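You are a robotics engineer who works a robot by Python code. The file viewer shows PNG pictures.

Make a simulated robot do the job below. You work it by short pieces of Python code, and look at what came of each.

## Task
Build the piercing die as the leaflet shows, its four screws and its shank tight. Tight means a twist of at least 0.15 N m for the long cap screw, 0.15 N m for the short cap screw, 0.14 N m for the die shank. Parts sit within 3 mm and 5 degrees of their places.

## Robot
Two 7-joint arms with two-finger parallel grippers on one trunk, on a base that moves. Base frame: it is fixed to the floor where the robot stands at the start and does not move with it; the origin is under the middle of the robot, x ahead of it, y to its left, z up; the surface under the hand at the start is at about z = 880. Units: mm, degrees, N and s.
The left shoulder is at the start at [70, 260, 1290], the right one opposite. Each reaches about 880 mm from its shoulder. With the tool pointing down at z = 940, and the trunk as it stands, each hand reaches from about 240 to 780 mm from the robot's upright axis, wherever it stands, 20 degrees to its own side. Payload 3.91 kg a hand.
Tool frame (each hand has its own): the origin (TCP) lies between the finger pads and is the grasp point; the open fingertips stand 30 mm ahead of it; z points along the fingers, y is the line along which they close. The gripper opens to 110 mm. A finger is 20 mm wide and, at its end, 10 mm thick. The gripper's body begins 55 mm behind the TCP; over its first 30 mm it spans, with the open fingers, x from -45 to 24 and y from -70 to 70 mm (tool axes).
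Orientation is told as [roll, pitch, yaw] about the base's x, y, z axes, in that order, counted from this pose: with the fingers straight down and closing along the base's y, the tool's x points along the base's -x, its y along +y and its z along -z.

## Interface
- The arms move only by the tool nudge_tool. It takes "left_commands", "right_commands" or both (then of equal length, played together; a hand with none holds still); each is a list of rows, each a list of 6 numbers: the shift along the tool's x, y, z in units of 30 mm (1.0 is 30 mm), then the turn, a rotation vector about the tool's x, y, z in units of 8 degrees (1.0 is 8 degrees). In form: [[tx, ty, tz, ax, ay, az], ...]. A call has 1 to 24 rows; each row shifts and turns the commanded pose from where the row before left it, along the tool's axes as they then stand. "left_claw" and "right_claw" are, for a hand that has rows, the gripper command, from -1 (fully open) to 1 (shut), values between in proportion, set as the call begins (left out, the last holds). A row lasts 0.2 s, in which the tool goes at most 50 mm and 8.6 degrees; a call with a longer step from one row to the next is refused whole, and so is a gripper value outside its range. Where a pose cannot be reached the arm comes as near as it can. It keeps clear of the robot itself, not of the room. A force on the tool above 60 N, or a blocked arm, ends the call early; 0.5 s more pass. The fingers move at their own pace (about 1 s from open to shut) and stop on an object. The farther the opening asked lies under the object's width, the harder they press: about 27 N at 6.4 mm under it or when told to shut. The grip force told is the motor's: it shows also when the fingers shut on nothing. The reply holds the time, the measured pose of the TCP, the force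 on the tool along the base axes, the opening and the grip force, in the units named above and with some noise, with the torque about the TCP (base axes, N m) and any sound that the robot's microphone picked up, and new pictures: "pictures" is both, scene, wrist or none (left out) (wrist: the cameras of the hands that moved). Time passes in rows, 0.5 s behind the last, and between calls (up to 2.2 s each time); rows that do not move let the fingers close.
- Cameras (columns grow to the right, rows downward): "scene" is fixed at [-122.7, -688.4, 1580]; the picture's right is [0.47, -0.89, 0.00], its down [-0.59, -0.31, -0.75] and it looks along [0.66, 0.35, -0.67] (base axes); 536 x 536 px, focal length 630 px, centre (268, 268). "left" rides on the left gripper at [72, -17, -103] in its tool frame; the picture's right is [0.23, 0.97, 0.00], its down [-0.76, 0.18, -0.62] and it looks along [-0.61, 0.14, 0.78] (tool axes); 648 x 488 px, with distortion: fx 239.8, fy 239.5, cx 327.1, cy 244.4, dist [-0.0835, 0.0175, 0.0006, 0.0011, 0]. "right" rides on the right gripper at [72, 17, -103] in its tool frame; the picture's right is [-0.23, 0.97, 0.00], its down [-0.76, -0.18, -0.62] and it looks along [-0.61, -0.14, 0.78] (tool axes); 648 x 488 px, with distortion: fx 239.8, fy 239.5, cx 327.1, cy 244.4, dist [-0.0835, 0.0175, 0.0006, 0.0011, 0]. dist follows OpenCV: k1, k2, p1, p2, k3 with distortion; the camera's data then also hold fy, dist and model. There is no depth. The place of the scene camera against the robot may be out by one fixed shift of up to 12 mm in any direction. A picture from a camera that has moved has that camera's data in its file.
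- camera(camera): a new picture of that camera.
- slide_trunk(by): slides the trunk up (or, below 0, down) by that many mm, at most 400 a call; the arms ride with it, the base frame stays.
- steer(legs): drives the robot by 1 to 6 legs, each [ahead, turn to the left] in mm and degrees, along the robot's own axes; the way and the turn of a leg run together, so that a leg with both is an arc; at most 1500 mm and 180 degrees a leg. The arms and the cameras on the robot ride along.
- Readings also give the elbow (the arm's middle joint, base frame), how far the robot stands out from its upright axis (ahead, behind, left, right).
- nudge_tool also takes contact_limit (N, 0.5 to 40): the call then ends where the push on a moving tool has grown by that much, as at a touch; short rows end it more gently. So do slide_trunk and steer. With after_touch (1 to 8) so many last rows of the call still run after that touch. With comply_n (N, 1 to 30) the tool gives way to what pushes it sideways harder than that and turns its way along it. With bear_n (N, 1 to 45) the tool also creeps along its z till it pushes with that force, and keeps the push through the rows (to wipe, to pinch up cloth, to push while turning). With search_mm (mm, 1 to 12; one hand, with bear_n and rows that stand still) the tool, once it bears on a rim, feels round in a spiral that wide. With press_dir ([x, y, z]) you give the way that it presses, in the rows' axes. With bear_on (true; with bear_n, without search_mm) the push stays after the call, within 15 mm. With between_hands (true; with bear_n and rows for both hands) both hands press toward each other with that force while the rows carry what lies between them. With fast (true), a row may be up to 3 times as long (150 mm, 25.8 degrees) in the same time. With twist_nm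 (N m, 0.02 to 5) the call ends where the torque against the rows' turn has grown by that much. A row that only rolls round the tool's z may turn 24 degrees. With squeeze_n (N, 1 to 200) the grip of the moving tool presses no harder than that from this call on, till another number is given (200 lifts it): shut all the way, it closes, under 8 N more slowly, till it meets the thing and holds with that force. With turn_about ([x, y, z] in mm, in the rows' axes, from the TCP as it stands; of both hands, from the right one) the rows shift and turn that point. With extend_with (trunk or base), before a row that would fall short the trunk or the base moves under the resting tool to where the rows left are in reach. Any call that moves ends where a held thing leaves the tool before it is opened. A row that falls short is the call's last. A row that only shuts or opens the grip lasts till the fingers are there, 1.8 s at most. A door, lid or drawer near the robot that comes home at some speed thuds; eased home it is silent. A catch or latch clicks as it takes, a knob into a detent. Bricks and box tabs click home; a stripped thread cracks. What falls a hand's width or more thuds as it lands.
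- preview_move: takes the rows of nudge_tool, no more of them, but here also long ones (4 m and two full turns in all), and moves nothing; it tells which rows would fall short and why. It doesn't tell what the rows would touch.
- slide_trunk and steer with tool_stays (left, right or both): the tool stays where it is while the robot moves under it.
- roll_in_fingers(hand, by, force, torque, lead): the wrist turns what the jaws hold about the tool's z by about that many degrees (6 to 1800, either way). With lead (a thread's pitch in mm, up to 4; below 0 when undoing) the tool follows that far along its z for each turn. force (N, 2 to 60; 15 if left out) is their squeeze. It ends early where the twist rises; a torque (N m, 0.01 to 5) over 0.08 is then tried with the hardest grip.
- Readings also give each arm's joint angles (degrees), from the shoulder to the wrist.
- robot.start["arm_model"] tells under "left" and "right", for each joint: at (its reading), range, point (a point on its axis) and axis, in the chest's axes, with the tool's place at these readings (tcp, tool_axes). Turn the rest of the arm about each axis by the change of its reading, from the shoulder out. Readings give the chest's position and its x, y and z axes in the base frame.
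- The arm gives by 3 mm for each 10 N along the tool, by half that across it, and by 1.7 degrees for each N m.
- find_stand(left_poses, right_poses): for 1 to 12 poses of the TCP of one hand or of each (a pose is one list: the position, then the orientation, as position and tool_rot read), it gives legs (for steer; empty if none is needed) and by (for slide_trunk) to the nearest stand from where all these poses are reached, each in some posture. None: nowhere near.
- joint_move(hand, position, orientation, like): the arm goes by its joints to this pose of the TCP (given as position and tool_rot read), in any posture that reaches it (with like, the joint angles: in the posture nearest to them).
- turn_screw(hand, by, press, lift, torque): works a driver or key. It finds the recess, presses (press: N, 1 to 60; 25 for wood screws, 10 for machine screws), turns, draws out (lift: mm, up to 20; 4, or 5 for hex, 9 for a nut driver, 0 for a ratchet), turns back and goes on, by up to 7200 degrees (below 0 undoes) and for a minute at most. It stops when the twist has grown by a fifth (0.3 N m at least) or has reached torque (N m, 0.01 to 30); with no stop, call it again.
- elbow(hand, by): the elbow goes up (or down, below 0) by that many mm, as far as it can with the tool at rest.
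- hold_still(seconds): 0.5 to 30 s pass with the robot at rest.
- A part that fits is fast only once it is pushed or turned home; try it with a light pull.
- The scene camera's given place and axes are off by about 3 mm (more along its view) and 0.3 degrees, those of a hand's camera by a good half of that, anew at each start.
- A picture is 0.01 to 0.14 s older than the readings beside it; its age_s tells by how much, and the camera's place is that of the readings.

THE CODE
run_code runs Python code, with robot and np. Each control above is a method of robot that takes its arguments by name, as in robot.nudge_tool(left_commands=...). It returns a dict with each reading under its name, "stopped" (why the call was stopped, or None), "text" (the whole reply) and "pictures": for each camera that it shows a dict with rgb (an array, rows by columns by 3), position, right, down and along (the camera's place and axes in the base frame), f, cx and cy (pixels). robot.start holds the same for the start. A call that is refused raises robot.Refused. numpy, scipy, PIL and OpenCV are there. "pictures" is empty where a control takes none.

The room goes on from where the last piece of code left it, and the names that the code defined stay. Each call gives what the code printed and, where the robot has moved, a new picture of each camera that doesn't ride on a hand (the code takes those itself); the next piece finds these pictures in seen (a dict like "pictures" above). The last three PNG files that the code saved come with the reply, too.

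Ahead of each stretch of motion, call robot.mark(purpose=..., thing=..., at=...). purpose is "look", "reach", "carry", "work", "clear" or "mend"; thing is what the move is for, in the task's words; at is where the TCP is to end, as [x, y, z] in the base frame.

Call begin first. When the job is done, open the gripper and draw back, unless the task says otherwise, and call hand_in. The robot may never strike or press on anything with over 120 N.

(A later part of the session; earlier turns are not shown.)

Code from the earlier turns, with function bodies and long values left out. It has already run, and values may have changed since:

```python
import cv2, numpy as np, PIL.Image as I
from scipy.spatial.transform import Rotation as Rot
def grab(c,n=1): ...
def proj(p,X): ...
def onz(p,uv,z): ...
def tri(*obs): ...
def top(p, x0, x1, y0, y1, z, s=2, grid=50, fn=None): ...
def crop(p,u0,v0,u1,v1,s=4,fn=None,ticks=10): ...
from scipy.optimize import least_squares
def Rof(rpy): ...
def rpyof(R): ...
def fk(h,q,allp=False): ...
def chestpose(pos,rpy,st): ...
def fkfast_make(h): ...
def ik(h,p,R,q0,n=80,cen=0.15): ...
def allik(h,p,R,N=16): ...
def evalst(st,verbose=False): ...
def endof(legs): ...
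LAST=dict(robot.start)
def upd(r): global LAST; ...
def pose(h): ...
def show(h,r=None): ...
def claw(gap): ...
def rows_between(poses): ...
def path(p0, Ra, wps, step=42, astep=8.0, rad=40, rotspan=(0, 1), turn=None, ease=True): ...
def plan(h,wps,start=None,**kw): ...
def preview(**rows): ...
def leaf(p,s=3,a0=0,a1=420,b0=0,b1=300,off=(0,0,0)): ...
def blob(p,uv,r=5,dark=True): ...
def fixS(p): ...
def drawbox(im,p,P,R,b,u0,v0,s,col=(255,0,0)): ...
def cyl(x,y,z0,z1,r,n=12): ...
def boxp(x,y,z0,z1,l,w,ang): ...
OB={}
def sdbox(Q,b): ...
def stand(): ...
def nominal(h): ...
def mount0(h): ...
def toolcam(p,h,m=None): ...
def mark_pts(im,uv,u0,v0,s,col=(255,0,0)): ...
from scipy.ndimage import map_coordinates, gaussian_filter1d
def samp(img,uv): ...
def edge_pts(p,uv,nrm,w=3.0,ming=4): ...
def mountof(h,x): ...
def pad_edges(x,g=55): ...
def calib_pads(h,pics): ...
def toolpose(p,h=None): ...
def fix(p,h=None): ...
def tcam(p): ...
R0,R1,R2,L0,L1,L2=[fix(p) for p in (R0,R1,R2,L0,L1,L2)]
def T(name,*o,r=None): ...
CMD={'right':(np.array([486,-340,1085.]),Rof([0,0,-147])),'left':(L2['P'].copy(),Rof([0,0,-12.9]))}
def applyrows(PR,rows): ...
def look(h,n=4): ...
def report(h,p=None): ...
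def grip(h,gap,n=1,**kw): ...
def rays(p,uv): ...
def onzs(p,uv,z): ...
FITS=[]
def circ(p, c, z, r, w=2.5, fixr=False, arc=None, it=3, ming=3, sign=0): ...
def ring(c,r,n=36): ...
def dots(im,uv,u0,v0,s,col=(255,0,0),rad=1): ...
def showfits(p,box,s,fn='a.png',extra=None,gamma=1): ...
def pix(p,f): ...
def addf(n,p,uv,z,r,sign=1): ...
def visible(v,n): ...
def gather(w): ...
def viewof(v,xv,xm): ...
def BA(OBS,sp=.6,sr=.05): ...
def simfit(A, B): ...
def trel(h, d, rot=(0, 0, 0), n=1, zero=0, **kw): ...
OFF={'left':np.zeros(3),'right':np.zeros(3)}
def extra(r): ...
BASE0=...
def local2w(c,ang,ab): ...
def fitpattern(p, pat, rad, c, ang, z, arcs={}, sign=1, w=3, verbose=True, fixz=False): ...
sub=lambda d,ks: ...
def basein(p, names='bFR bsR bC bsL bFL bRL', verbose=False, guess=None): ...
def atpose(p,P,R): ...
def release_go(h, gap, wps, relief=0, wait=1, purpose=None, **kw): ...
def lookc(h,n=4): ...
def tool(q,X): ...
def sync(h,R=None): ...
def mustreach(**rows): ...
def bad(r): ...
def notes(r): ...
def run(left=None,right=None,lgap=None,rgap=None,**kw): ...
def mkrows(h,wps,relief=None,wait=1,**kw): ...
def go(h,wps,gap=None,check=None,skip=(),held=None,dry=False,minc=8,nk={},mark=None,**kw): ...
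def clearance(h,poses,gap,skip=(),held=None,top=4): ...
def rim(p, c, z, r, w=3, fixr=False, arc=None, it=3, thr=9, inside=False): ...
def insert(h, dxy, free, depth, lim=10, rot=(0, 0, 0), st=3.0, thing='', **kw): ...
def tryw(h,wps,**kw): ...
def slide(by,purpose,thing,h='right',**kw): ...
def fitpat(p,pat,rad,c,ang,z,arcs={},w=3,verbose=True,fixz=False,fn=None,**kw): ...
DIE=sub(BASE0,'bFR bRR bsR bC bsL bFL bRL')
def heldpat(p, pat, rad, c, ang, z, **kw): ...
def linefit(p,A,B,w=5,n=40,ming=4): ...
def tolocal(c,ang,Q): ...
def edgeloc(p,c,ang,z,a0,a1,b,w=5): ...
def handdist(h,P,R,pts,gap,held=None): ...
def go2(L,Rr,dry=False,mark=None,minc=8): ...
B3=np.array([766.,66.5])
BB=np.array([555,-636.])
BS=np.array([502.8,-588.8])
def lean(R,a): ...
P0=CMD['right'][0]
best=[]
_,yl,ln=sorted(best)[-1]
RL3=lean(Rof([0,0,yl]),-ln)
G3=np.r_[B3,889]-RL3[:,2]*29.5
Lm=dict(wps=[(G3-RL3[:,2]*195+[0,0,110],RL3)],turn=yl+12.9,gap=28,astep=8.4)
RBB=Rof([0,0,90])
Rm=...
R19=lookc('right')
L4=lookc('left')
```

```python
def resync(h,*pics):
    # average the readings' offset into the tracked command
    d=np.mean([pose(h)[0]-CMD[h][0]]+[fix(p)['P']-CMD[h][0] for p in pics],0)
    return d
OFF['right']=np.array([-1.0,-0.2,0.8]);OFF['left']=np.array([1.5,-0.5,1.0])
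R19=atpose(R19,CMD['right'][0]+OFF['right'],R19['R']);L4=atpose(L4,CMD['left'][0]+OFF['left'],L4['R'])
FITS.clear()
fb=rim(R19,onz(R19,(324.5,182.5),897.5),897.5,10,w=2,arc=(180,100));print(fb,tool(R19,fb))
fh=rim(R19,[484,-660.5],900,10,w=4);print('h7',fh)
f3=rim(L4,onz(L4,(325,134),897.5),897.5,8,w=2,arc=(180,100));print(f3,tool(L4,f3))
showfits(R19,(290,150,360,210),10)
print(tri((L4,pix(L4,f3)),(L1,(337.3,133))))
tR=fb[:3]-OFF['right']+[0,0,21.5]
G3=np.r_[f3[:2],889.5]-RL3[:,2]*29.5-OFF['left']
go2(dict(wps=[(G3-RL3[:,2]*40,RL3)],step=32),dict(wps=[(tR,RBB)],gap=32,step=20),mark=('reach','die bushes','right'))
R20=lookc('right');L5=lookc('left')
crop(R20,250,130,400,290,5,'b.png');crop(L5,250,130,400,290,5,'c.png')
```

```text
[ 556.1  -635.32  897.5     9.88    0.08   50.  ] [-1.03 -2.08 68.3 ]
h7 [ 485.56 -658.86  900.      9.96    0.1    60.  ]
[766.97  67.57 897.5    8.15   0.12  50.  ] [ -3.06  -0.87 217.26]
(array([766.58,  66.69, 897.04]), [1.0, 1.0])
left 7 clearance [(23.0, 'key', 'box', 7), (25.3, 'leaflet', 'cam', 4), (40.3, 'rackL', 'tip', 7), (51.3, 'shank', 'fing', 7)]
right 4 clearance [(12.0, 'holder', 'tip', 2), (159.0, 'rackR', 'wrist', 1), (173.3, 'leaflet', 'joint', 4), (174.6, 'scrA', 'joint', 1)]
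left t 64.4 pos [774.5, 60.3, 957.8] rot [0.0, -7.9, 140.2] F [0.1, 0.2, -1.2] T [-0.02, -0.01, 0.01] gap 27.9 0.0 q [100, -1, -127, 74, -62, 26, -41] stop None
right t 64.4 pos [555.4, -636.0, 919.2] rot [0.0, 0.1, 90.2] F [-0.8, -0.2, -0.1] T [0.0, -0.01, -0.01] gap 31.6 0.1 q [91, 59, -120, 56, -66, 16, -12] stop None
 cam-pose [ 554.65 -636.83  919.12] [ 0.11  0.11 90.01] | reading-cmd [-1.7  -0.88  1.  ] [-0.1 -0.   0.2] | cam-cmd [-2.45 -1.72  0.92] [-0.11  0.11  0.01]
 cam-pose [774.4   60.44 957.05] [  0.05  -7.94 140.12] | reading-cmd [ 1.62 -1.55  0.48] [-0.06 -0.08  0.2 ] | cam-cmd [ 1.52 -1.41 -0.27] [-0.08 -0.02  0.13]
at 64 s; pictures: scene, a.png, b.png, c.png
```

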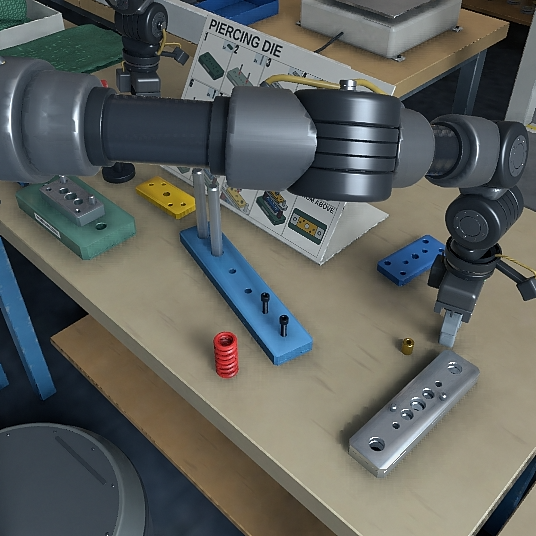

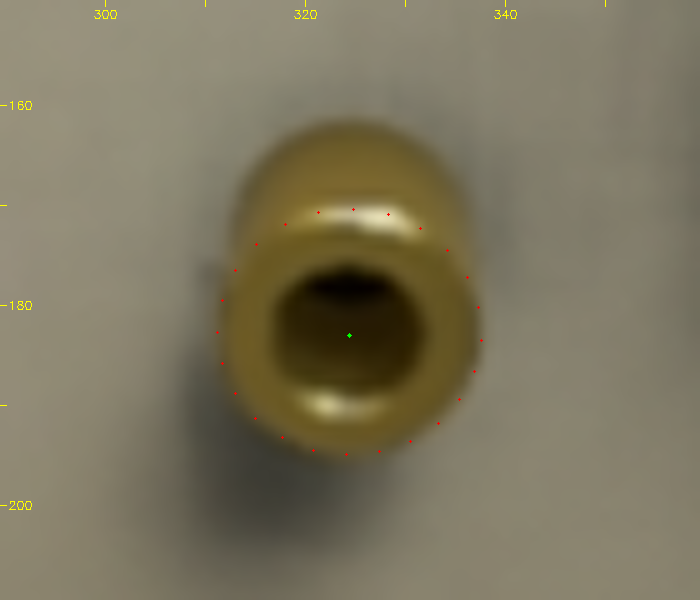

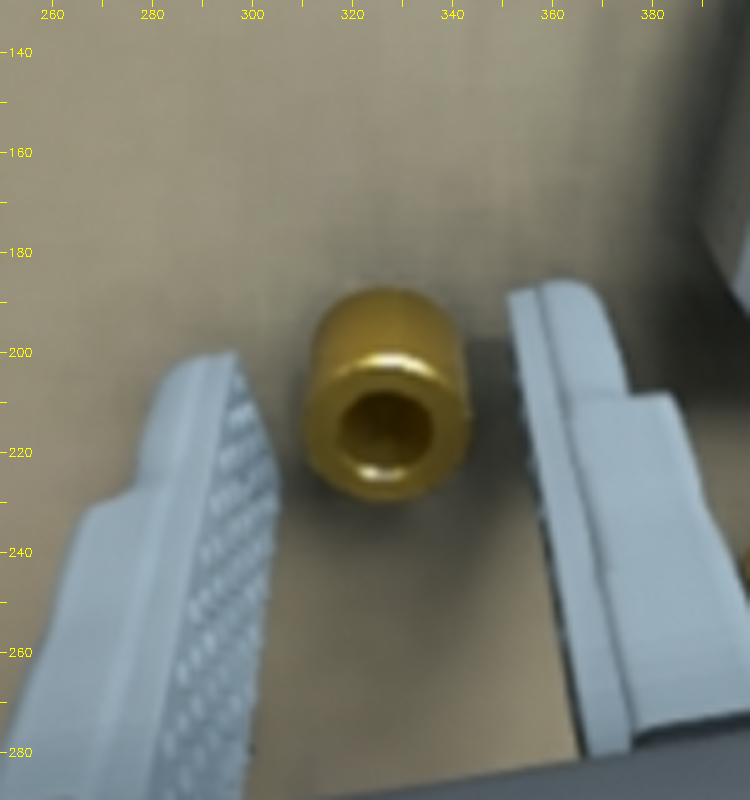

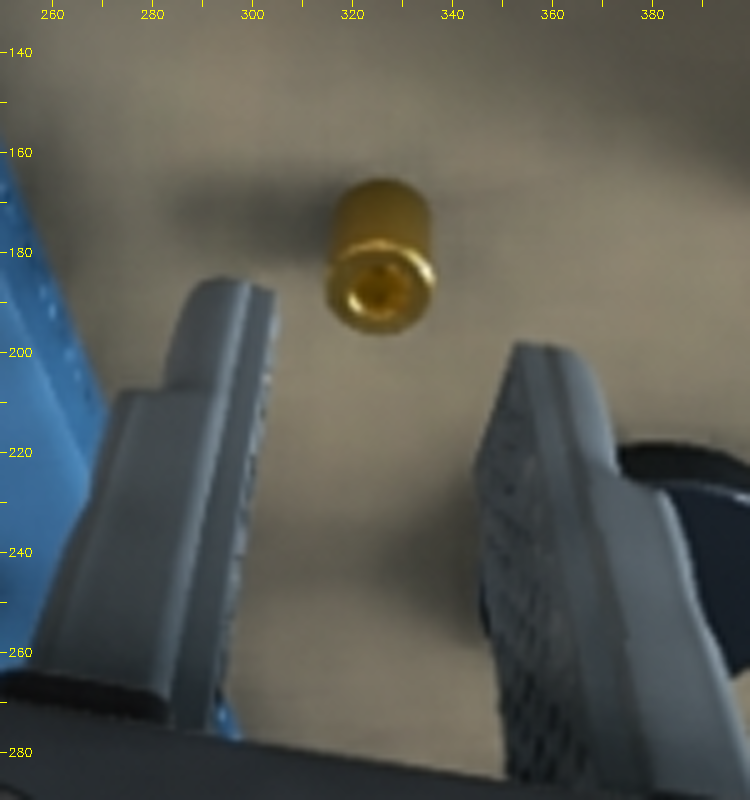

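```python
FITS.clear()
fb2=rim(R20,onz(R20,(326.5,215),897.5),897.5,10,w=2,arc=(180,100));print(fb2,tool(R20,fb2),tri((R20,pix(R20,fb2)),(R19,pix(R19,fb))))
fbb=rim(R20,fb2,878.5,10,w=3,arc=(0,70),thr=5);print('bottom',fbb)
f4=rim(L5,onz(L5,(325.3,187),897.5),897.5,8,w=2,arc=(180,100));print(f4,tool(L5,f4),tri((L5,pix(L5,f4)),(L4,pix(L4,f3))))
f4b=rim(L5,f4,878.5,8,w=3,arc=(0,70),thr=5);print('bottom',f4b)
showfits(R20,(290,170,360,240),10,'a.png');showfits(L5,(290,150,360,210),10,'b.png')
```

```text
[ 556.61 -634.23  897.5    10.16    0.08   50.  ] [-1.13 -0.53 21.5 ] (array([ 555.51, -638.26,  904.29]), [0.16, 0.16])
bottom [ 556.55 -633.69  878.5    10.06    0.06   50.  ]
[764.88  68.81 897.5    7.74   0.08  50.  ] [-3.58  0.33 61.91] (array([770.03,  65.72, 906.74]), [0.09, 0.09])
bottom [765.01  68.67 878.5    8.09   0.07  50.  ]
at 64 s; pictures: a.png, b.png
```

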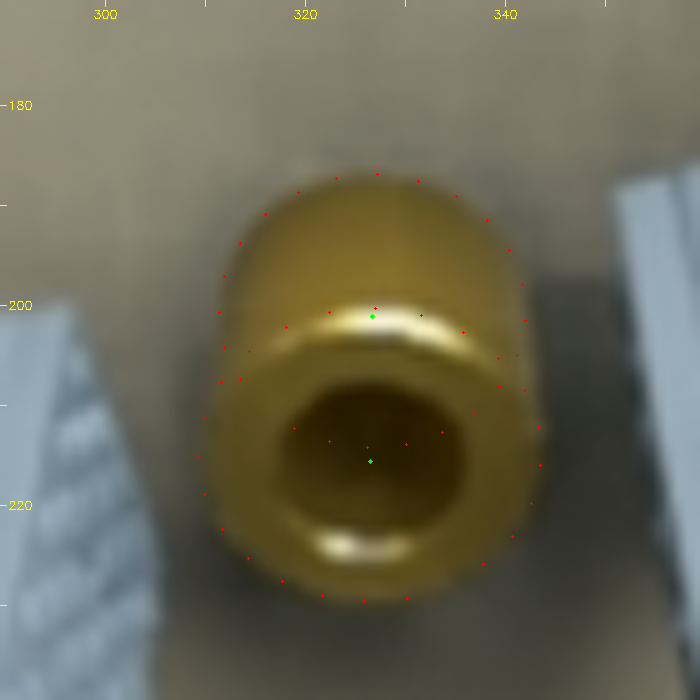

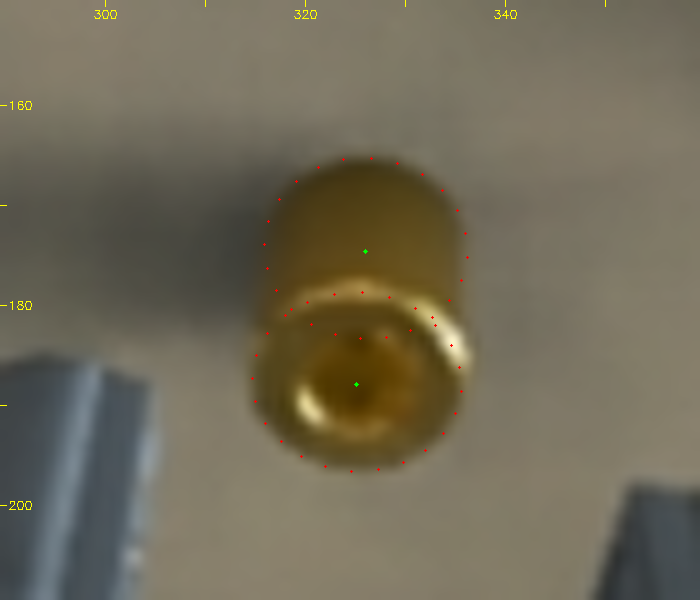

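```python
G3=np.r_[f4[:2]+[.3,-.2],889.5]-RL3[:,2]*29.5-OFF['left']
go('left',[(G3,RL3)],step=20,mark=('reach','die bush'))
r=run(left=[[0.]*6],right=[[0.]*6],lgap=0,rgap=0)
R21=lookc('right');L6=lookc('left')
crop(R21,270,150,390,270,7,'a.png');crop(L6,270,150,390,270,7,'b.png')
```

```text
clearance [(21.0, 'key', 'box', 4), (22.2, 'rackL', 'tip', 4), (24.9, 'leaflet', 'body', 4), (30.4, 'shank', 'body', 4)]
left t 65.6 pos [768.8, 65.2, 917.6] rot [-0.1, -7.9, 140.2] F [-0.6, -1.0, 0.4] T [0.02, 0.02, -0.03] gap 27.9 0.1 q [96, -1, -128, 74, -60, 22, -41] stop None
left t 66.4 pos [768.8, 64.9, 917.5] rot [-0.1, -7.9, 140.2] F [-0.9, 0.1, 0.2] T [0.0, 0.01, -0.02] gap 14.8 27.0 q [96, -1, -128, 74, -60, 22, -41] stop None
right t 66.4 pos [555.5, -636.3, 918.9] rot [0.0, 0.1, 90.2] F [-0.2, -0.5, -0.3] T [-0.01, 0.02, 0.02] gap 18.6 27.1 q [91, 59, -120, 56, -65, 16, -13] stop None
  >> left_mean force: [0.1, 0.13, 0.16]
  >> right_mean force: [0.25, -0.05, -0.13]
 cam-pose [ 554.84 -637.1   918.85] [ 0.12  0.09 90.02] | reading-cmd [-1.6  -1.18  0.7 ] [-0.1 -0.   0.2] | cam-cmd [-2.26 -1.98  0.65] [-0.09  0.12  0.02]
 cam-pose [769.24  65.37 918.03] [  0.04  -7.93 140.11] | reading-cmd [ 1.97 -1.57 -0.21] [ 0.01 -0.14  0.19] | cam-cmd [ 2.41 -1.11  0.32] [-0.08 -0.03  0.11]
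at 66 s; pictures: scene, a.png, b.png
```

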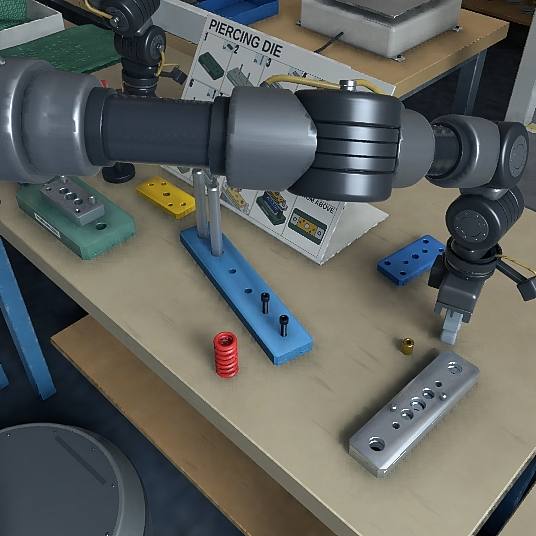

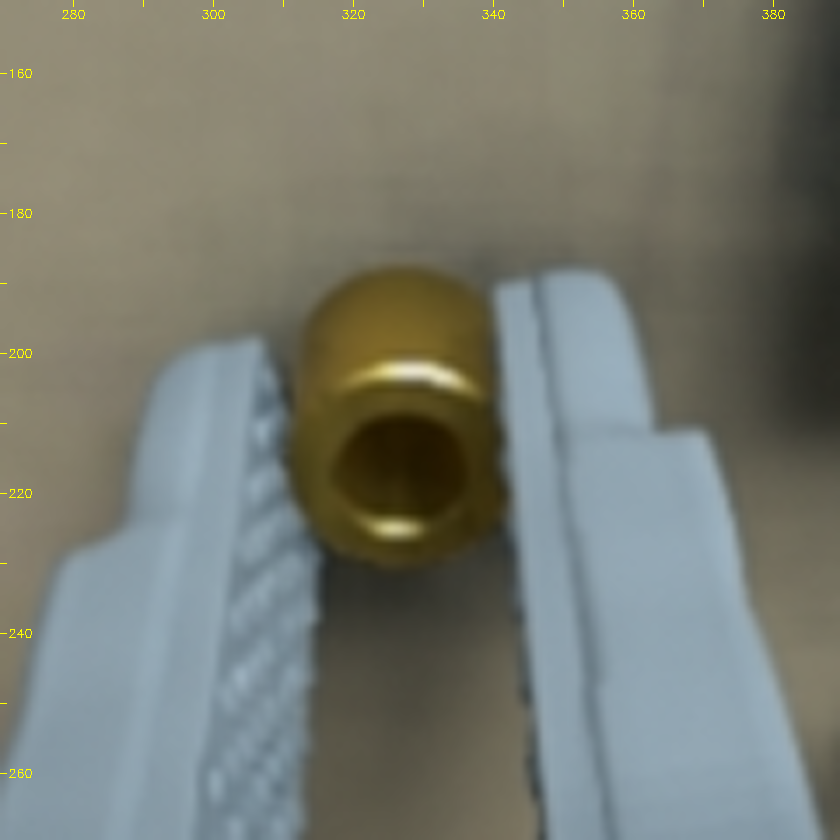

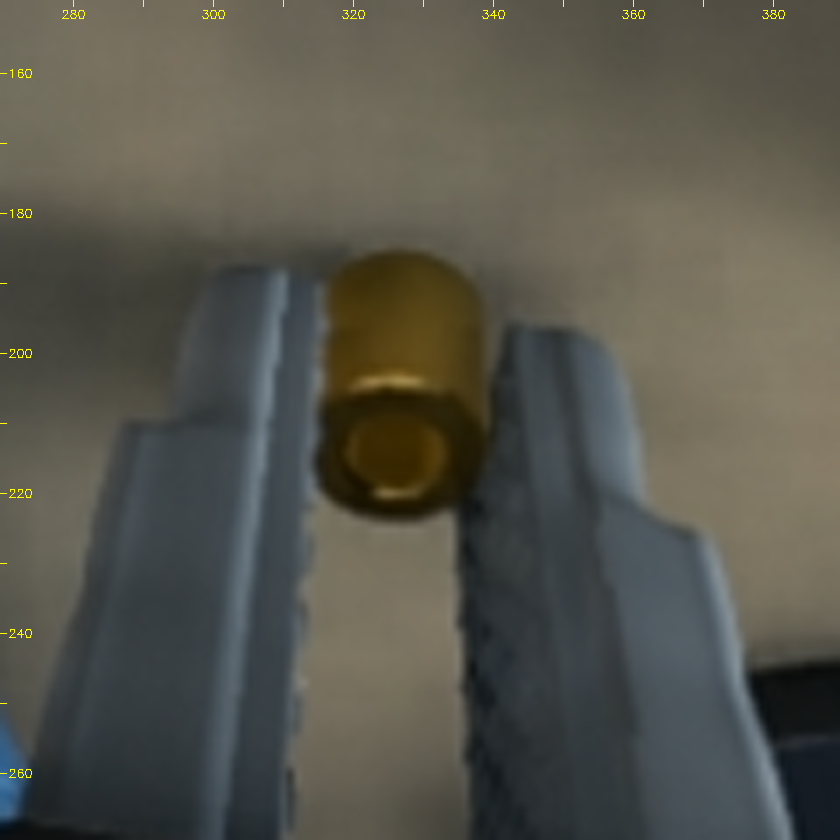

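```python
FITS.clear()
tb=rim(R21,onz(R21,(326.5,216),897.5),897.5,10,w=2,arc=(180,60),fixr=True,thr=5);bb=rim(R21,tb,878.5,10,w=3,arc=(0,60),thr=5,fixr=True)
HB_R=tool(R21,bb);print(tool(R21,tb),HB_R)
t3=rim(L6,onz(L6,(326,214),897.5),897.5,8,w=2,arc=(180,60),fixr=True,thr=5);b3=rim(L6,t3,878.5,8,w=3,arc=(0,60),thr=5,fixr=True)
HB_L=tool(L6,b3);print(t3,b3,tool(L6,t3),HB_L)
BC=np.array([525.2,32.5]);BANG=73.2;DZ=927.5
OB['dow1']=cyl(*local2w(BC,BANG,BASE0['bRR']),907,943.3,5);OB['dow2']=cyl(*local2w(BC,BANG,BASE0['bRL']),907,943.3,5)
hl=np.r_[local2w(BC,BANG,[23,0]),DZ]
for yaw in (-270,-280,-290,-300):
    R=lean(Rof([0,0,yaw]),-8); print(yaw,[handdist('left',hl-R@HB_L-[0,0,10],R,OB[n],24) for n in ('dow2','key')])
RLb=lean(Rof([0,0,-285]),-8)
P0=CMD['left'][0];P1=CMD['right'][0]
Lm=dict(wps=[P0-RL3[:,2]*185,[700,100,1125],[570,70,1075],(hl-RLb@HB_L+[0,0,30],RLb)],held=[-10,10,-8,8,20,43],rotspan=(.33,.85),rad=60)
Rm=dict(wps=[P1+[0,0,90],([540,-400,1070],Rof([0,0,80]))],held=[-10,10,-10,10,20,43],rad=60,step=30)
go2(Lm,Rm,dry=True)
```

```text
[-2.14 -0.25 21.5 ] [-2.09 -0.35 40.5 ]
[764.53  68.51 897.5    8.     0.09  50.  ] [764.54  68.49 878.5    8.     0.07  50.  ] [-1.58  0.5  21.64] [ 1.07  0.52 40.45]
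-270 [(np.float64(5.009394417738429), 'tip'), (np.float64(42.318578033295566), 'body')]
-280 [(np.float64(8.67050287214487), 'tip'), (np.float64(44.77172489921402), 'body')]
-290 [(np.float64(11.566530921157995), 'tip'), (np.float64(44.19182305615992), 'body')]
-300 [(np.float64(13.864958599075438), 'tip'), (np.float64(46.00828099740073), 'body')]
left 16 clearance [(17.0, 'dow2', 'held', 16), (18.2, 'key', 'held', 8), (24.9, 'leaflet', 'body', 0), (28.4, 'rackL', 'tip', 0)]
right 13 clearance [(19.2, 'holder', 'tip', 0), (110.1, 'leaflet', 'body', 9), (115.4, 'scrB', 'held', 11), (127.6, 'scrA', 'held', 10)]
ok
at 66 s; pictures: scene
```

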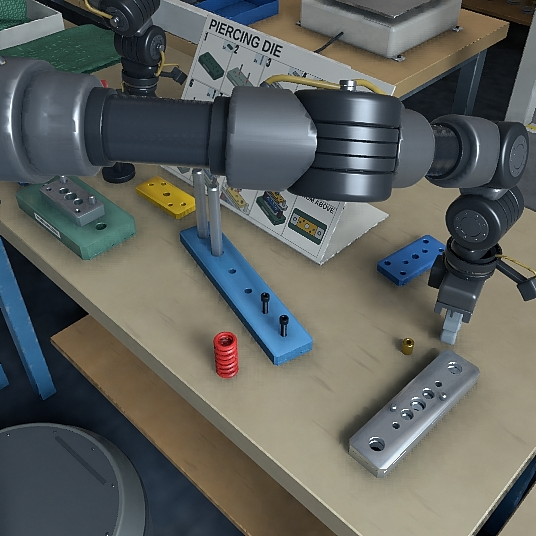

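```python
Rm=dict(wps=[P1+[0,0,90],([545,-380,1085],Rof([0,0,80]))],held=[-10,10,-10,10,20,43],rad=60,step=30)
go2(Lm,Rm,mark=('carry','die bush','left'))
L7=lookc('left');crop(L7,150,0,500,300,3,'a.png')
```

```text
left 16 clearance [(17.0, 'dow2', 'held', 16), (18.2, 'key', 'held', 8), (24.9, 'leaflet', 'body', 0), (28.4, 'rackL', 'tip', 0)]
right 13 clearance [(19.2, 'holder', 'tip', 0), (109.4, 'leaflet', 'body', 8), (110.5, 'pilA', 'held', 13), (125.0, 'scrB', 'held', 10)]
left t 70.1 pos [531.9, 49.2, 998.2] rot [-0.2, -8.0, 75.3] F [-0.4, -0.1, 0.2] T [0.02, 0.02, -0.02] gap 14.8 27.0 q [111, -13, -114, 123, -61, 8, -50] stop None
right t 70.1 pos [545.6, -379.9, 1086.5] rot [0.4, 0.0, 80.0] F [-0.3, -0.7, -0.7] T [-0.01, 0.0, 0.01] gap 18.6 26.9 q [125, 58, -123, 120, -78, 14, 56] stop None
 cam-pose [531.76  48.26 998.45] [-0.13 -7.97 75.28] | reading-cmd [ 0.74 -0.77  0.49] [-0.05 -0.19  0.27] | cam-cmd [ 0.6  -1.71  0.75] [-0.06 -0.11  0.27]
at 70 s; pictures: scene, a.png
```

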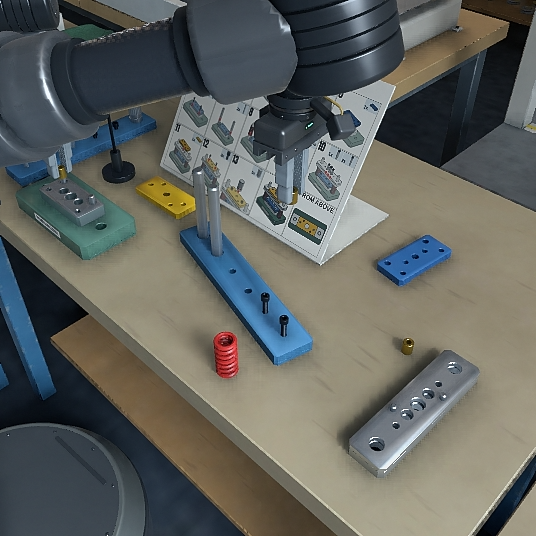

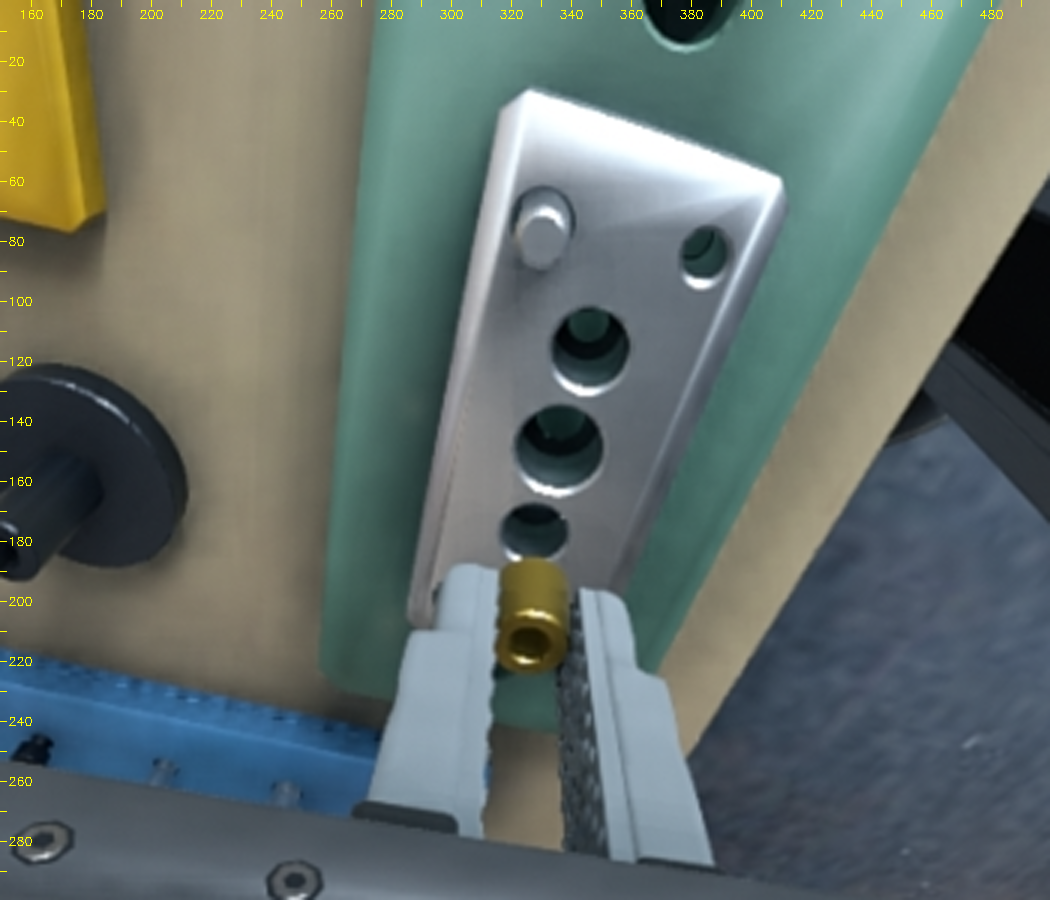

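```python
FITS.clear()
DIER=dict(bFR=5.4,bRR=6.2,bsR=9.05,bC=11,bsL=9.05,bFL=5.4,bRL=6.2)
c,ang,z=fitpat(L7,sub(DIE,'bFR bRR bsR bC bsL'),DIER,BC,BANG,DZ,arcs={'bsL':(0,115),'bRR':(0,100)},w=4)
cur=L7['P']+L7['R']@HB_L; print(cur, local2w(c,ang,[23,0])-cur[:2])
edgeloc(L7,c,ang,z-20.5,-80,50,55,4);edgeloc(L7,c,ang,z-20.5,-80,60,-55,4)
showfits(L7,(280,50,420,230),5,extra=proj(L7,ring(cur,8)))
```

```text
pattern [529.5   28.02] 68.69 948.01
    bFR [-45.98 -16.05] r 7.18 res 0.34
    bRR [-43.05  16.04] r 7.31 res 0.3
    bsR [-21.12  -0.16] r 7.65 res 0.2
    bC [-0.92 -1.96] r 9.47 res 0.19
[533.43  53.98 958.5 ] [ 4.42 -4.53]
edge b=54.65 slope 0.01 deg res 0.72 n 38
edge b=-51.16 slope -4.41 deg res 0.14 n 21
at 70 s; pictures: a.png
```

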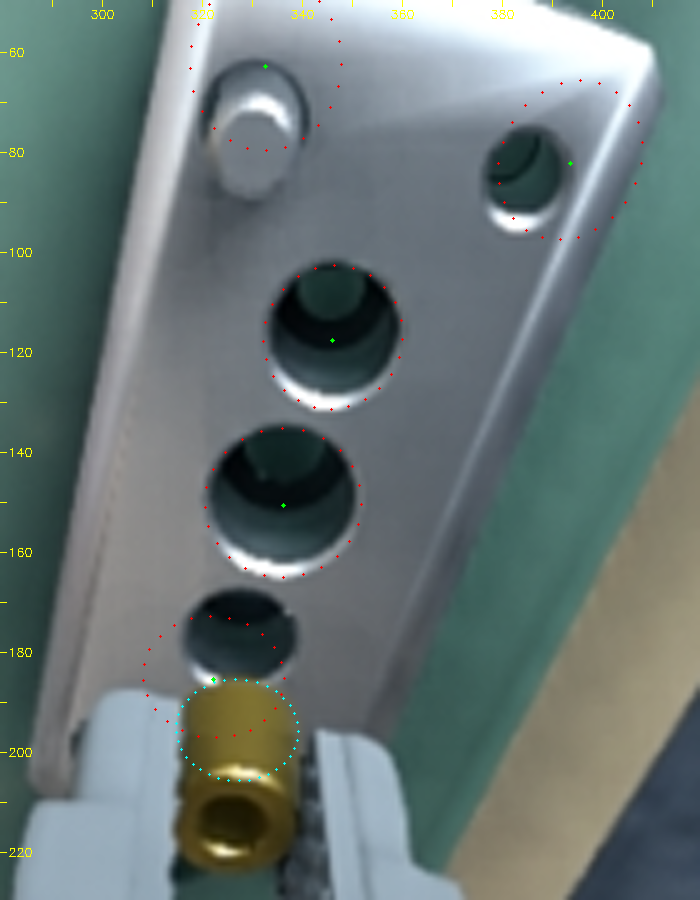

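```python
def gradimg(p):
    if 'grad' not in p:
        g=cv2.GaussianBlur(p['rgb'].astype(np.float32),(0,0),.7); gx=cv2.Sobel(g,cv2.CV_32F,1,0)/8; gy=cv2.Sobel(g,cv2.CV_32F,0,1)/8
        p['grad']=np.sqrt(np.minimum(np.sqrt((gx**2+gy**2).sum(2)),40))
    return p['grad']
def arcpts(p,c,z,r,arc,n=40):
    a0=np.arctan2(*(p['position'][:2]-np.array(c[:2]))[::-1]); a=a0+np.radians(np.arange(n)*360/n if arc is None else np.linspace(arc[0]-arc[1],arc[0]+arc[1],n))
    return np.stack([c[0]+r*np.cos(a),c[1]+r*np.sin(a),z+0*a],1)
def coarse(p,pat,rad,c,ang,z,arcs={},rng_=5):
    G=gradimg(p); X=np.vstack([arcpts(p,local2w(c,ang,pat[n]),z,rad[n]-.3,arcs.get(n)) for n in pat])
    d=np.arange(-rng_,rng_+.01,.4); D=np.array([[a,b,0] for a in d for b in d]); uv=proj(p,X[None]+D[:,None])
    s=map_coordinates(G,[uv[...,1].ravel(),uv[...,0].ravel()],order=1,mode='nearest').reshape(len(D),-1).mean(1)
    return np.array(c[:2])+D[s.argmax(),:2]
def fitpat(p,pat,rad,c,ang,z,arcs={},w=5,verbose=True,fixz=False,fn=None,zs=3.,angs=1.,**kw):
    fn=fn or rim; c=coarse(p,pat,rad,c,ang,z,arcs,w); z0,a0=z,ang
    for it in range(2):
        m={}; n0=len(FITS)
        for n in pat:
            f=fn(p,local2w(c,ang,pat[n]),z,rad[n],w=1.2,it=2,arc=arcs.get(n),fixr=(n in arcs and arcs[n][1]<95),**kw)
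            if f is not None and f[4]<.35 and abs(f[3]-rad[n])<.7: m[n]=f
        if it==0: del FITS[n0:]
        uv={n:pix(p,f) for n,f in m.items()}
        def res(x): return np.r_[np.concatenate([proj(p,np.r_[local2w(x[:2],x[2],pat[n]),z0 if fixz else x[3]])-uv[n] for n in m]),(x[3]-z0)/zs*.2,(x[2]-a0)/angs*.2]
        s=least_squares(res,np.r_[c[:2],ang,z],loss='soft_l1',f_scale=.2); c,ang=s.x[:2],s.x[2]; z=z0 if fixz else s.x[3]
    if verbose:
        print('pattern',c,round(ang,2),round(z,2),'|',' '.join('%s %s r%.1f'%(n,tolocal(c,ang,onz(p,uv[n],z))-pat[n],m[n][3]) for n in m))
    return c,ang,z
FITS.clear()
c,ang,z=fitpat(L7,sub(DIE,'bFR bRR bsR bC bsL'),DIER,BC,BANG,DZ,arcs={'bsL':(0,115),'bRR':(0,100)})
cur=L7['P']+L7['R']@HB_L; print(cur, local2w(c,ang,[23,0])-cur[:2])
edgeloc(L7,c,ang,z-20.5,-80,50,55,4);edgeloc(L7,c,ang,z-20.5,-80,60,-55,4)
showfits(L7,(280,50,420,230),5,extra=proj(L7,ring(cur,8)))
```

```text
pattern [527.42  35.93] 73.43 930.28 | bFR [-0.1  -0.05] r5.5 bRR [ 0.   -0.01] r6.4 bsR [ 0.4  -0.02] r8.7 bC [0.1 0. ] r10.8 bsL [-1.    0.24] r8.4
[533.43  53.98 958.5 ] [0.54 3.99]
edge b=54.51 slope -0.10 deg res 0.08 n 40
edge b=-54.66 slope 0.06 deg res 0.07 n 40
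at 70 s; pictures: a.png
```

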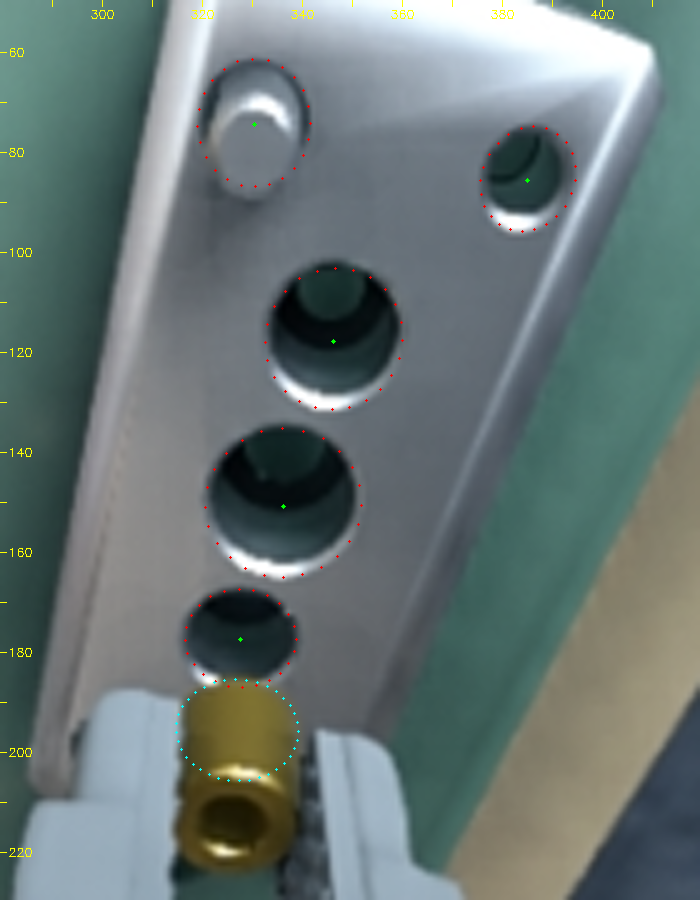

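```python
P,R=CMD['left']; go('left',[(P+[.6,4.2,-25],R)],step=20,skip=['dow2'],mark=('carry','die bush'))
L8=lookc('left')
FITS.clear()
c,ang,z=fitpat(L8,sub(DIE,'bFR bRR bsR bC'),DIER,c,ang,929,arcs={'bRR':(0,100)})
edgeloc(L8,c,ang,z-20.5,-70,40,55,4);edgeloc(L8,c,ang,z-20.5,-70,60,-55,4)
cur=L8['P']+L8['R']@HB_L; print(cur, local2w(c,ang,[23,0])-cur[:2])
showfits(L8,(280,90,400,240),7,extra=np.vstack([proj(L8,ring(np.r_[local2w(c,ang,[23,0]),z],9.05))]))
```

```text
clearance [(44.8, 'key', 'body', 0), (54.5, 'dow1', 'tip', 1), (131.3, 'rackL', 'tip', 3), (143.4, 'pilB', 'cam', 3)]
left t 71.2 pos [531.8, 53.3, 973.8] rot [-0.2, -8.0, 75.2] F [-0.4, -1.1, 0.0] T [0.01, -0.01, -0.03] gap 14.8 26.9 q [108, -14, -118, 122, -60, 4, -51] stop None
 cam-pose [533.44  53.76 973.97] [-0.17 -7.99 75.22] | reading-cmd [ 0.04 -0.87  1.09] [-0.05 -0.19  0.17] | cam-cmd [ 1.68 -0.41  1.26] [-0.05 -0.16  0.19]
pattern [527.59  35.49] 73.23 930.07 | bFR [-0.17  0.03] r5.4 bRR [ 0.04 -0.06] r6.4 bsR [0.22 0.  ] r8.7 bC [-0.07  0.09] r10.8
edge b=54.40 slope -0.26 deg res 0.06 n 40
edge b=-54.68 slope -0.08 deg res 0.04 n 40
[534.06  58.18 933.5 ] [ 0.17 -0.67]
at 71 s; pictures: scene, a.png
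```

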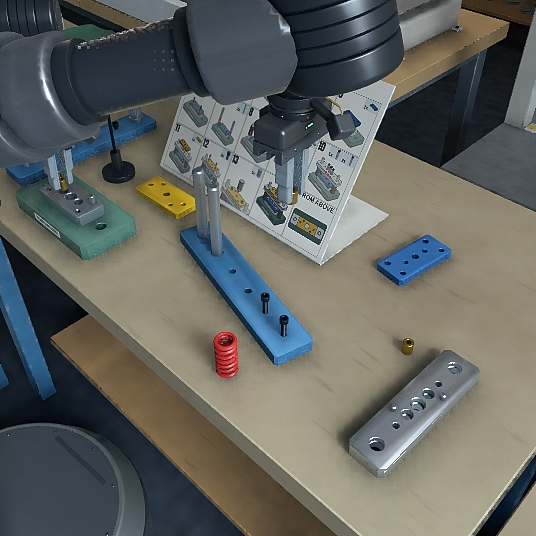

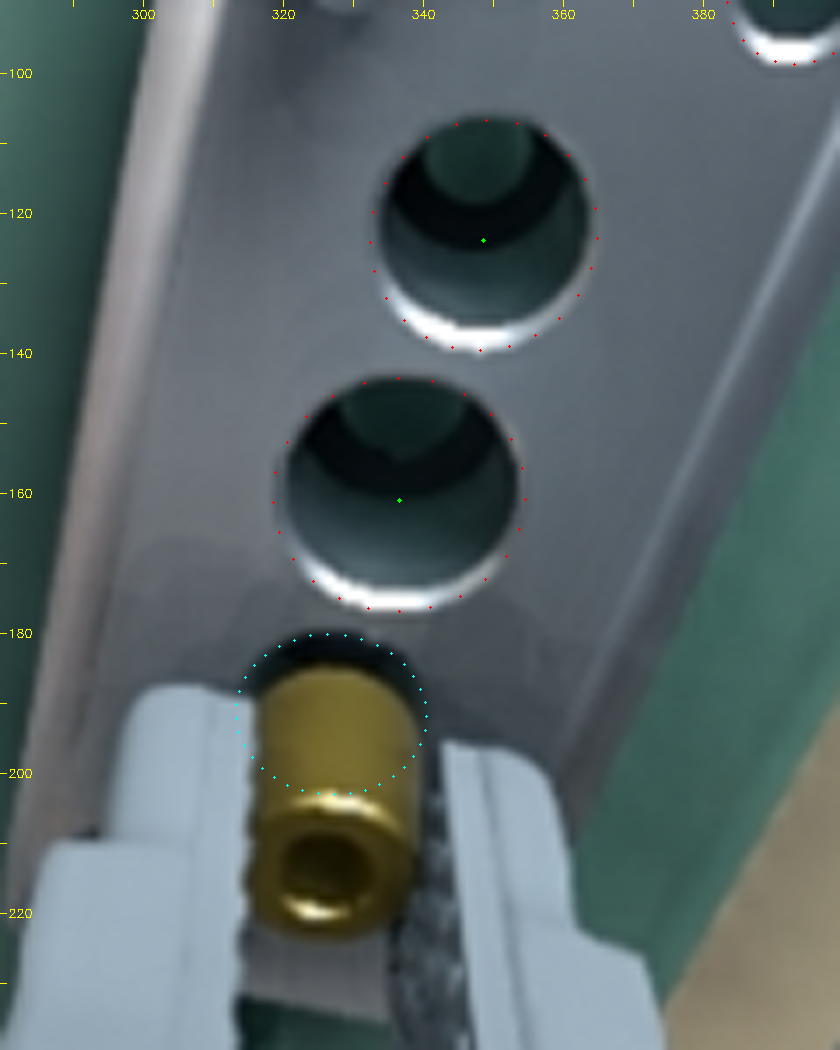

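```python
def insertw(h,dxy,free,depth,lim=10,st=3.0,thing='',dyaw=0,**kw):
    # world-frame version: side correction with the free gap, then straight down
    P,R=CMD[h]; R1=Rot.from_euler('z',dyaw,degrees=True).as_matrix()@R
    P1=P+np.array([dxy[0],dxy[1],-free]); n=min(22,max(1,int(np.ceil(depth/st))))
    ps=[(P,R),(P1,R1)]+[(P1-[0,0,depth*t],R1) for t in np.arange(1,n+1)/n]
    rows=rows_between(ps); mustreach(**{h:rows})
    robot.mark(purpose='work',thing=thing,at=[round(float(v),1) for v in ps[-1][0]])
    zz=lambda:(pose(h)[0][2]+fix(grab(h))['P'][2])/2
    z0=zz(); r=run(**{h:rows},contact_limit=lim,**kw); z1=zz()
    CMD[h]=(np.r_[P1[:2],P[2]-(z0-z1)-0.3*max(0,r[h+'_wrist_force'][2]-F0.get(h,0))*(r[h+'_wrist_force'][2]-F0.get(h,0)>2)],R1) if bad(r) else ps[-1]
    print('went down',round(z0-z1,1),'of',free+depth)
    return r
F0={}
r=insertw('left',[.25,-.35],1,12,lim=8,thing='die bush')
L9=lookc('left');crop(L9,280,110,400,260,6,'a.png')
```

```text
left t 72.8 pos [532.0, 52.9, 967.7] rot [-0.2, -8.0, 75.3] F [-0.2, 0.7, -0.3] T [0.04, -0.02, 0.05] gap 14.8 27.4 q [107, -14, -118, 122, -60, 4, -51] stop stopped in row 5 (left hand): the force on the tool changed by as much as was asked; the commanded pose now lies on the row's line, as far along as the tool got
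  >> stopped in row 5 (left hand): the force on the tool changed by as much as was asked; the commanded pose now lies on the row's line, as far along as the tool got
went down 7.0 of 13
 cam-pose [534.29  52.59 966.1 ] [-0.18 -7.95 75.26] | reading-cmd [-0.01 -0.92  1.98] [-0.05 -0.19  0.27] | cam-cmd [ 2.28 -1.23  0.38] [-0.1  -0.16  0.23]
at 73 s; pictures: scene, a.png
```

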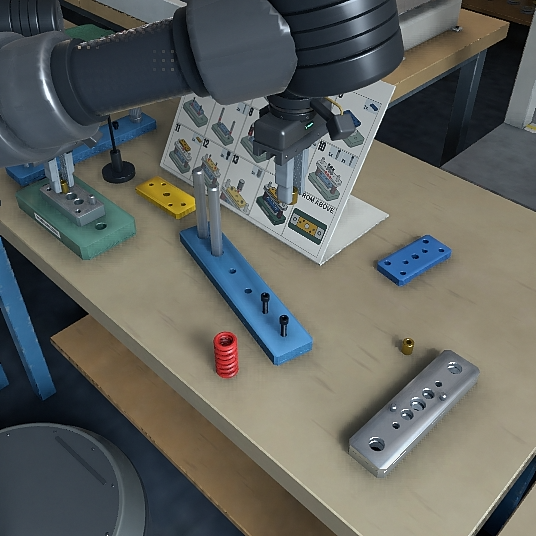

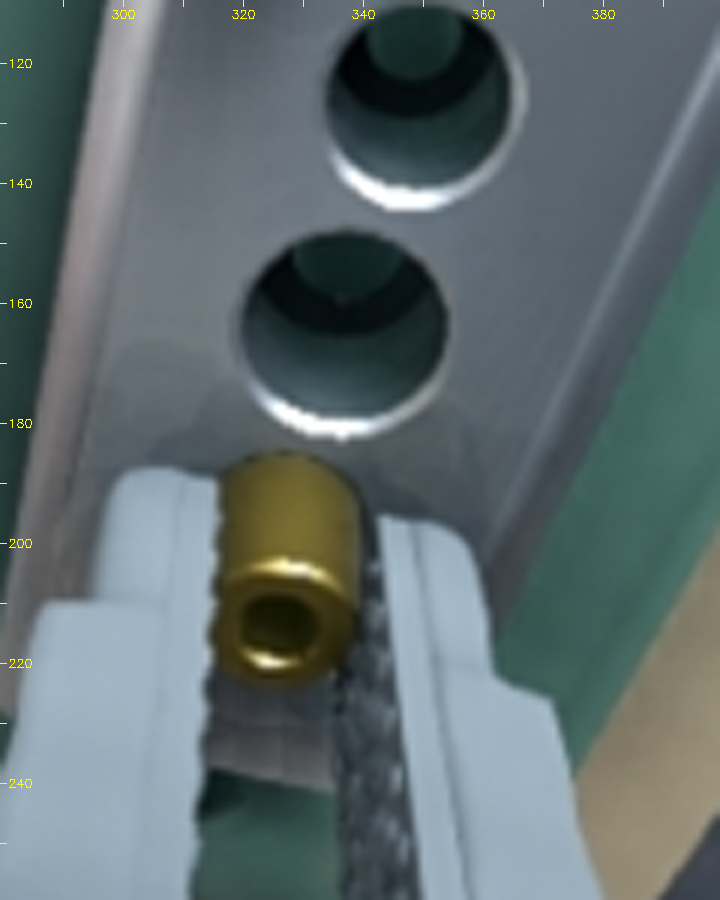

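```python
FITS.clear()
c,ang,z=fitpat(L9,sub(DIE,'bFR bRR bsR bC'),DIER,c,ang,929,arcs={'bRR':(0,100)})
edgeloc(L9,c,ang,z-20.5,-70,40,55,4);edgeloc(L9,c,ang,z-20.5,-70,60,-55,4)
cur=L9['P']+L9['R']@HB_L; print(cur, local2w(c,ang,[23,0])-cur[:2])
topz=(L9['P']+L9['R']@tool(L6,t3))
print(topz,rim(L9,topz,topz[2],8,w=2,arc=(180,60),fixr=True,thr=5))
showfits(L9,(300,165,360,235),14,extra=np.vstack([proj(L9,ring(np.r_[local2w(c,ang,[23,0]),z],9.05))]))
crop(L8,300,165,360,235,14,'b.png')
```

```text
pattern [527.71  35.17] 73.23 929.42 | bFR [-0.07  0.07] r5.5 bRR [-0.01 -0.03] r6.3 bsR [ 0.21 -0.17] r8.8 bC [0.01 0.13] r10.8
edge b=54.19 slope -0.28 deg res 0.08 n 40
edge b=-54.90 slope -0.11 deg res 0.06 n 40
[534.3   57.82 926.51] [ 0.04 -0.63]
[534.26  57.84 945.51] [534.31  58.03 945.51   8.     0.62  42.  ]
at 73 s; pictures: a.png, b.png
```

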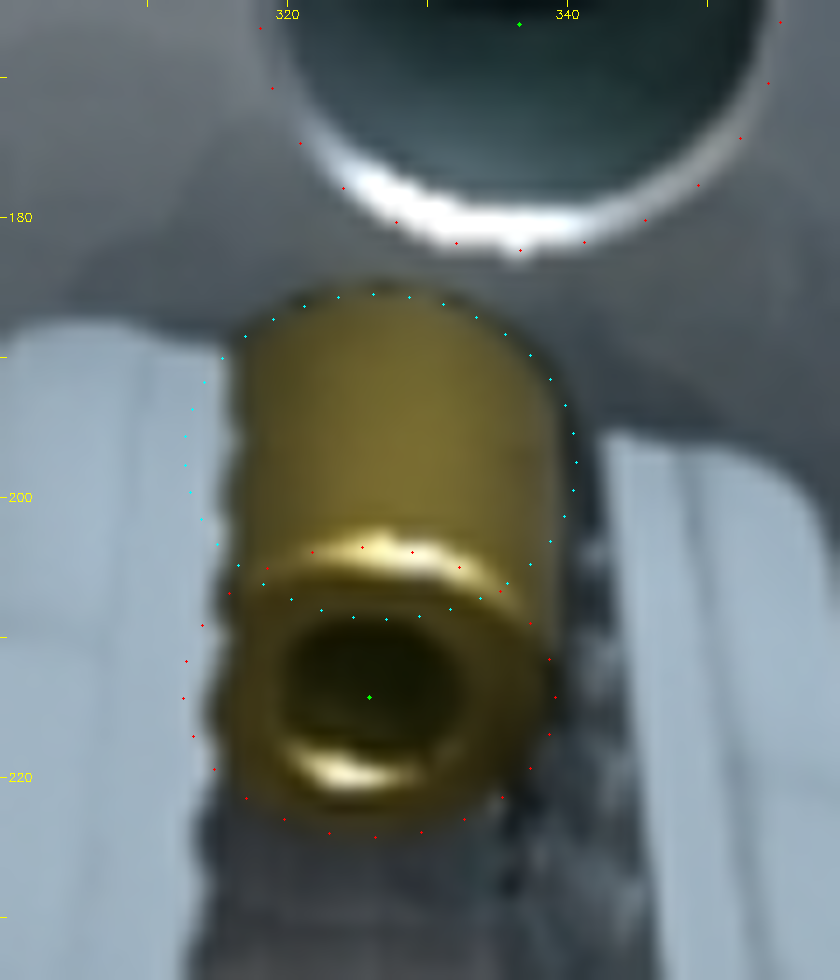

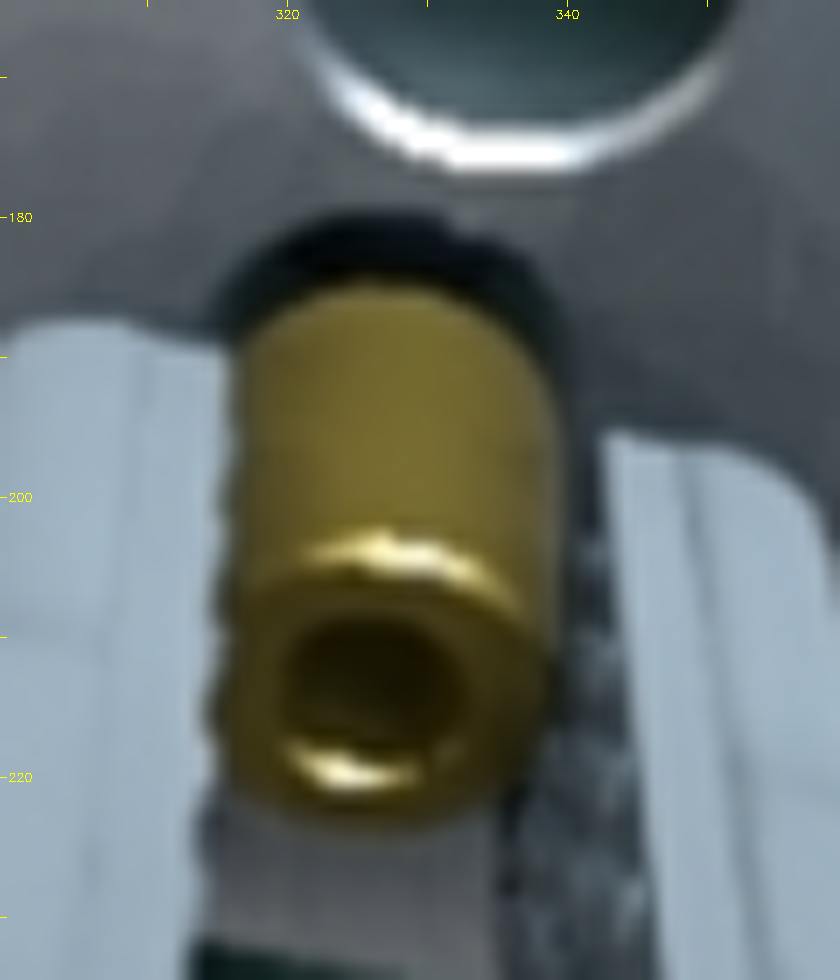

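```python
def zread(h): return (pose(h)[0][2]+fix(grab(h))['P'][2])/2
def bear(h,n,rows=4,thing='',**kw):
    P,R=CMD[h]; robot.mark(purpose='work',thing=thing,at=(P-[0,0,5]).round(1).tolist())
    z0=zread(h); f0=LAST[h+'_wrist_force'][2]
    r=run(**{h:[[0.]*6]*rows},bear_n=n,press_dir=(R.T@[0,0,-1.]).tolist(),**kw); z1=zread(h); f1=r[h+'_wrist_force'][2]
    print('sank',round(z0-z1,1)); CMD[h]=(P-[0,0,z0-z1+.3*(f1-f0)],R); return r
r=bear('left',16,5,'die bush')
L10=lookc('left');crop(L10,280,110,400,260,6,'a.png')
```

```text
left t 74.0 pos [531.8, 53.7, 961.5] rot [-0.2, -7.9, 75.3] F [-0.1, 2.6, 16.0] T [0.02, 0.08, 0.0] gap 14.8 27.4 q [106, -14, -119, 121, -60, 3, -52] stop None
  >> left_mean force: [0.62, 1.55, 9.26]
  >> right_mean force: [0.12, 0.32, -0.33]
sank 5.8
 cam-pose [532.99  53.14 960.64] [-0.17 -7.9  75.43] | reading-cmd [-0.21 -0.12  6.5 ] [-0.15 -0.17  0.27] | cam-cmd [ 0.97 -0.67  5.64] [-0.14 -0.14  0.41]
at 74 s; pictures: scene, a.png
```

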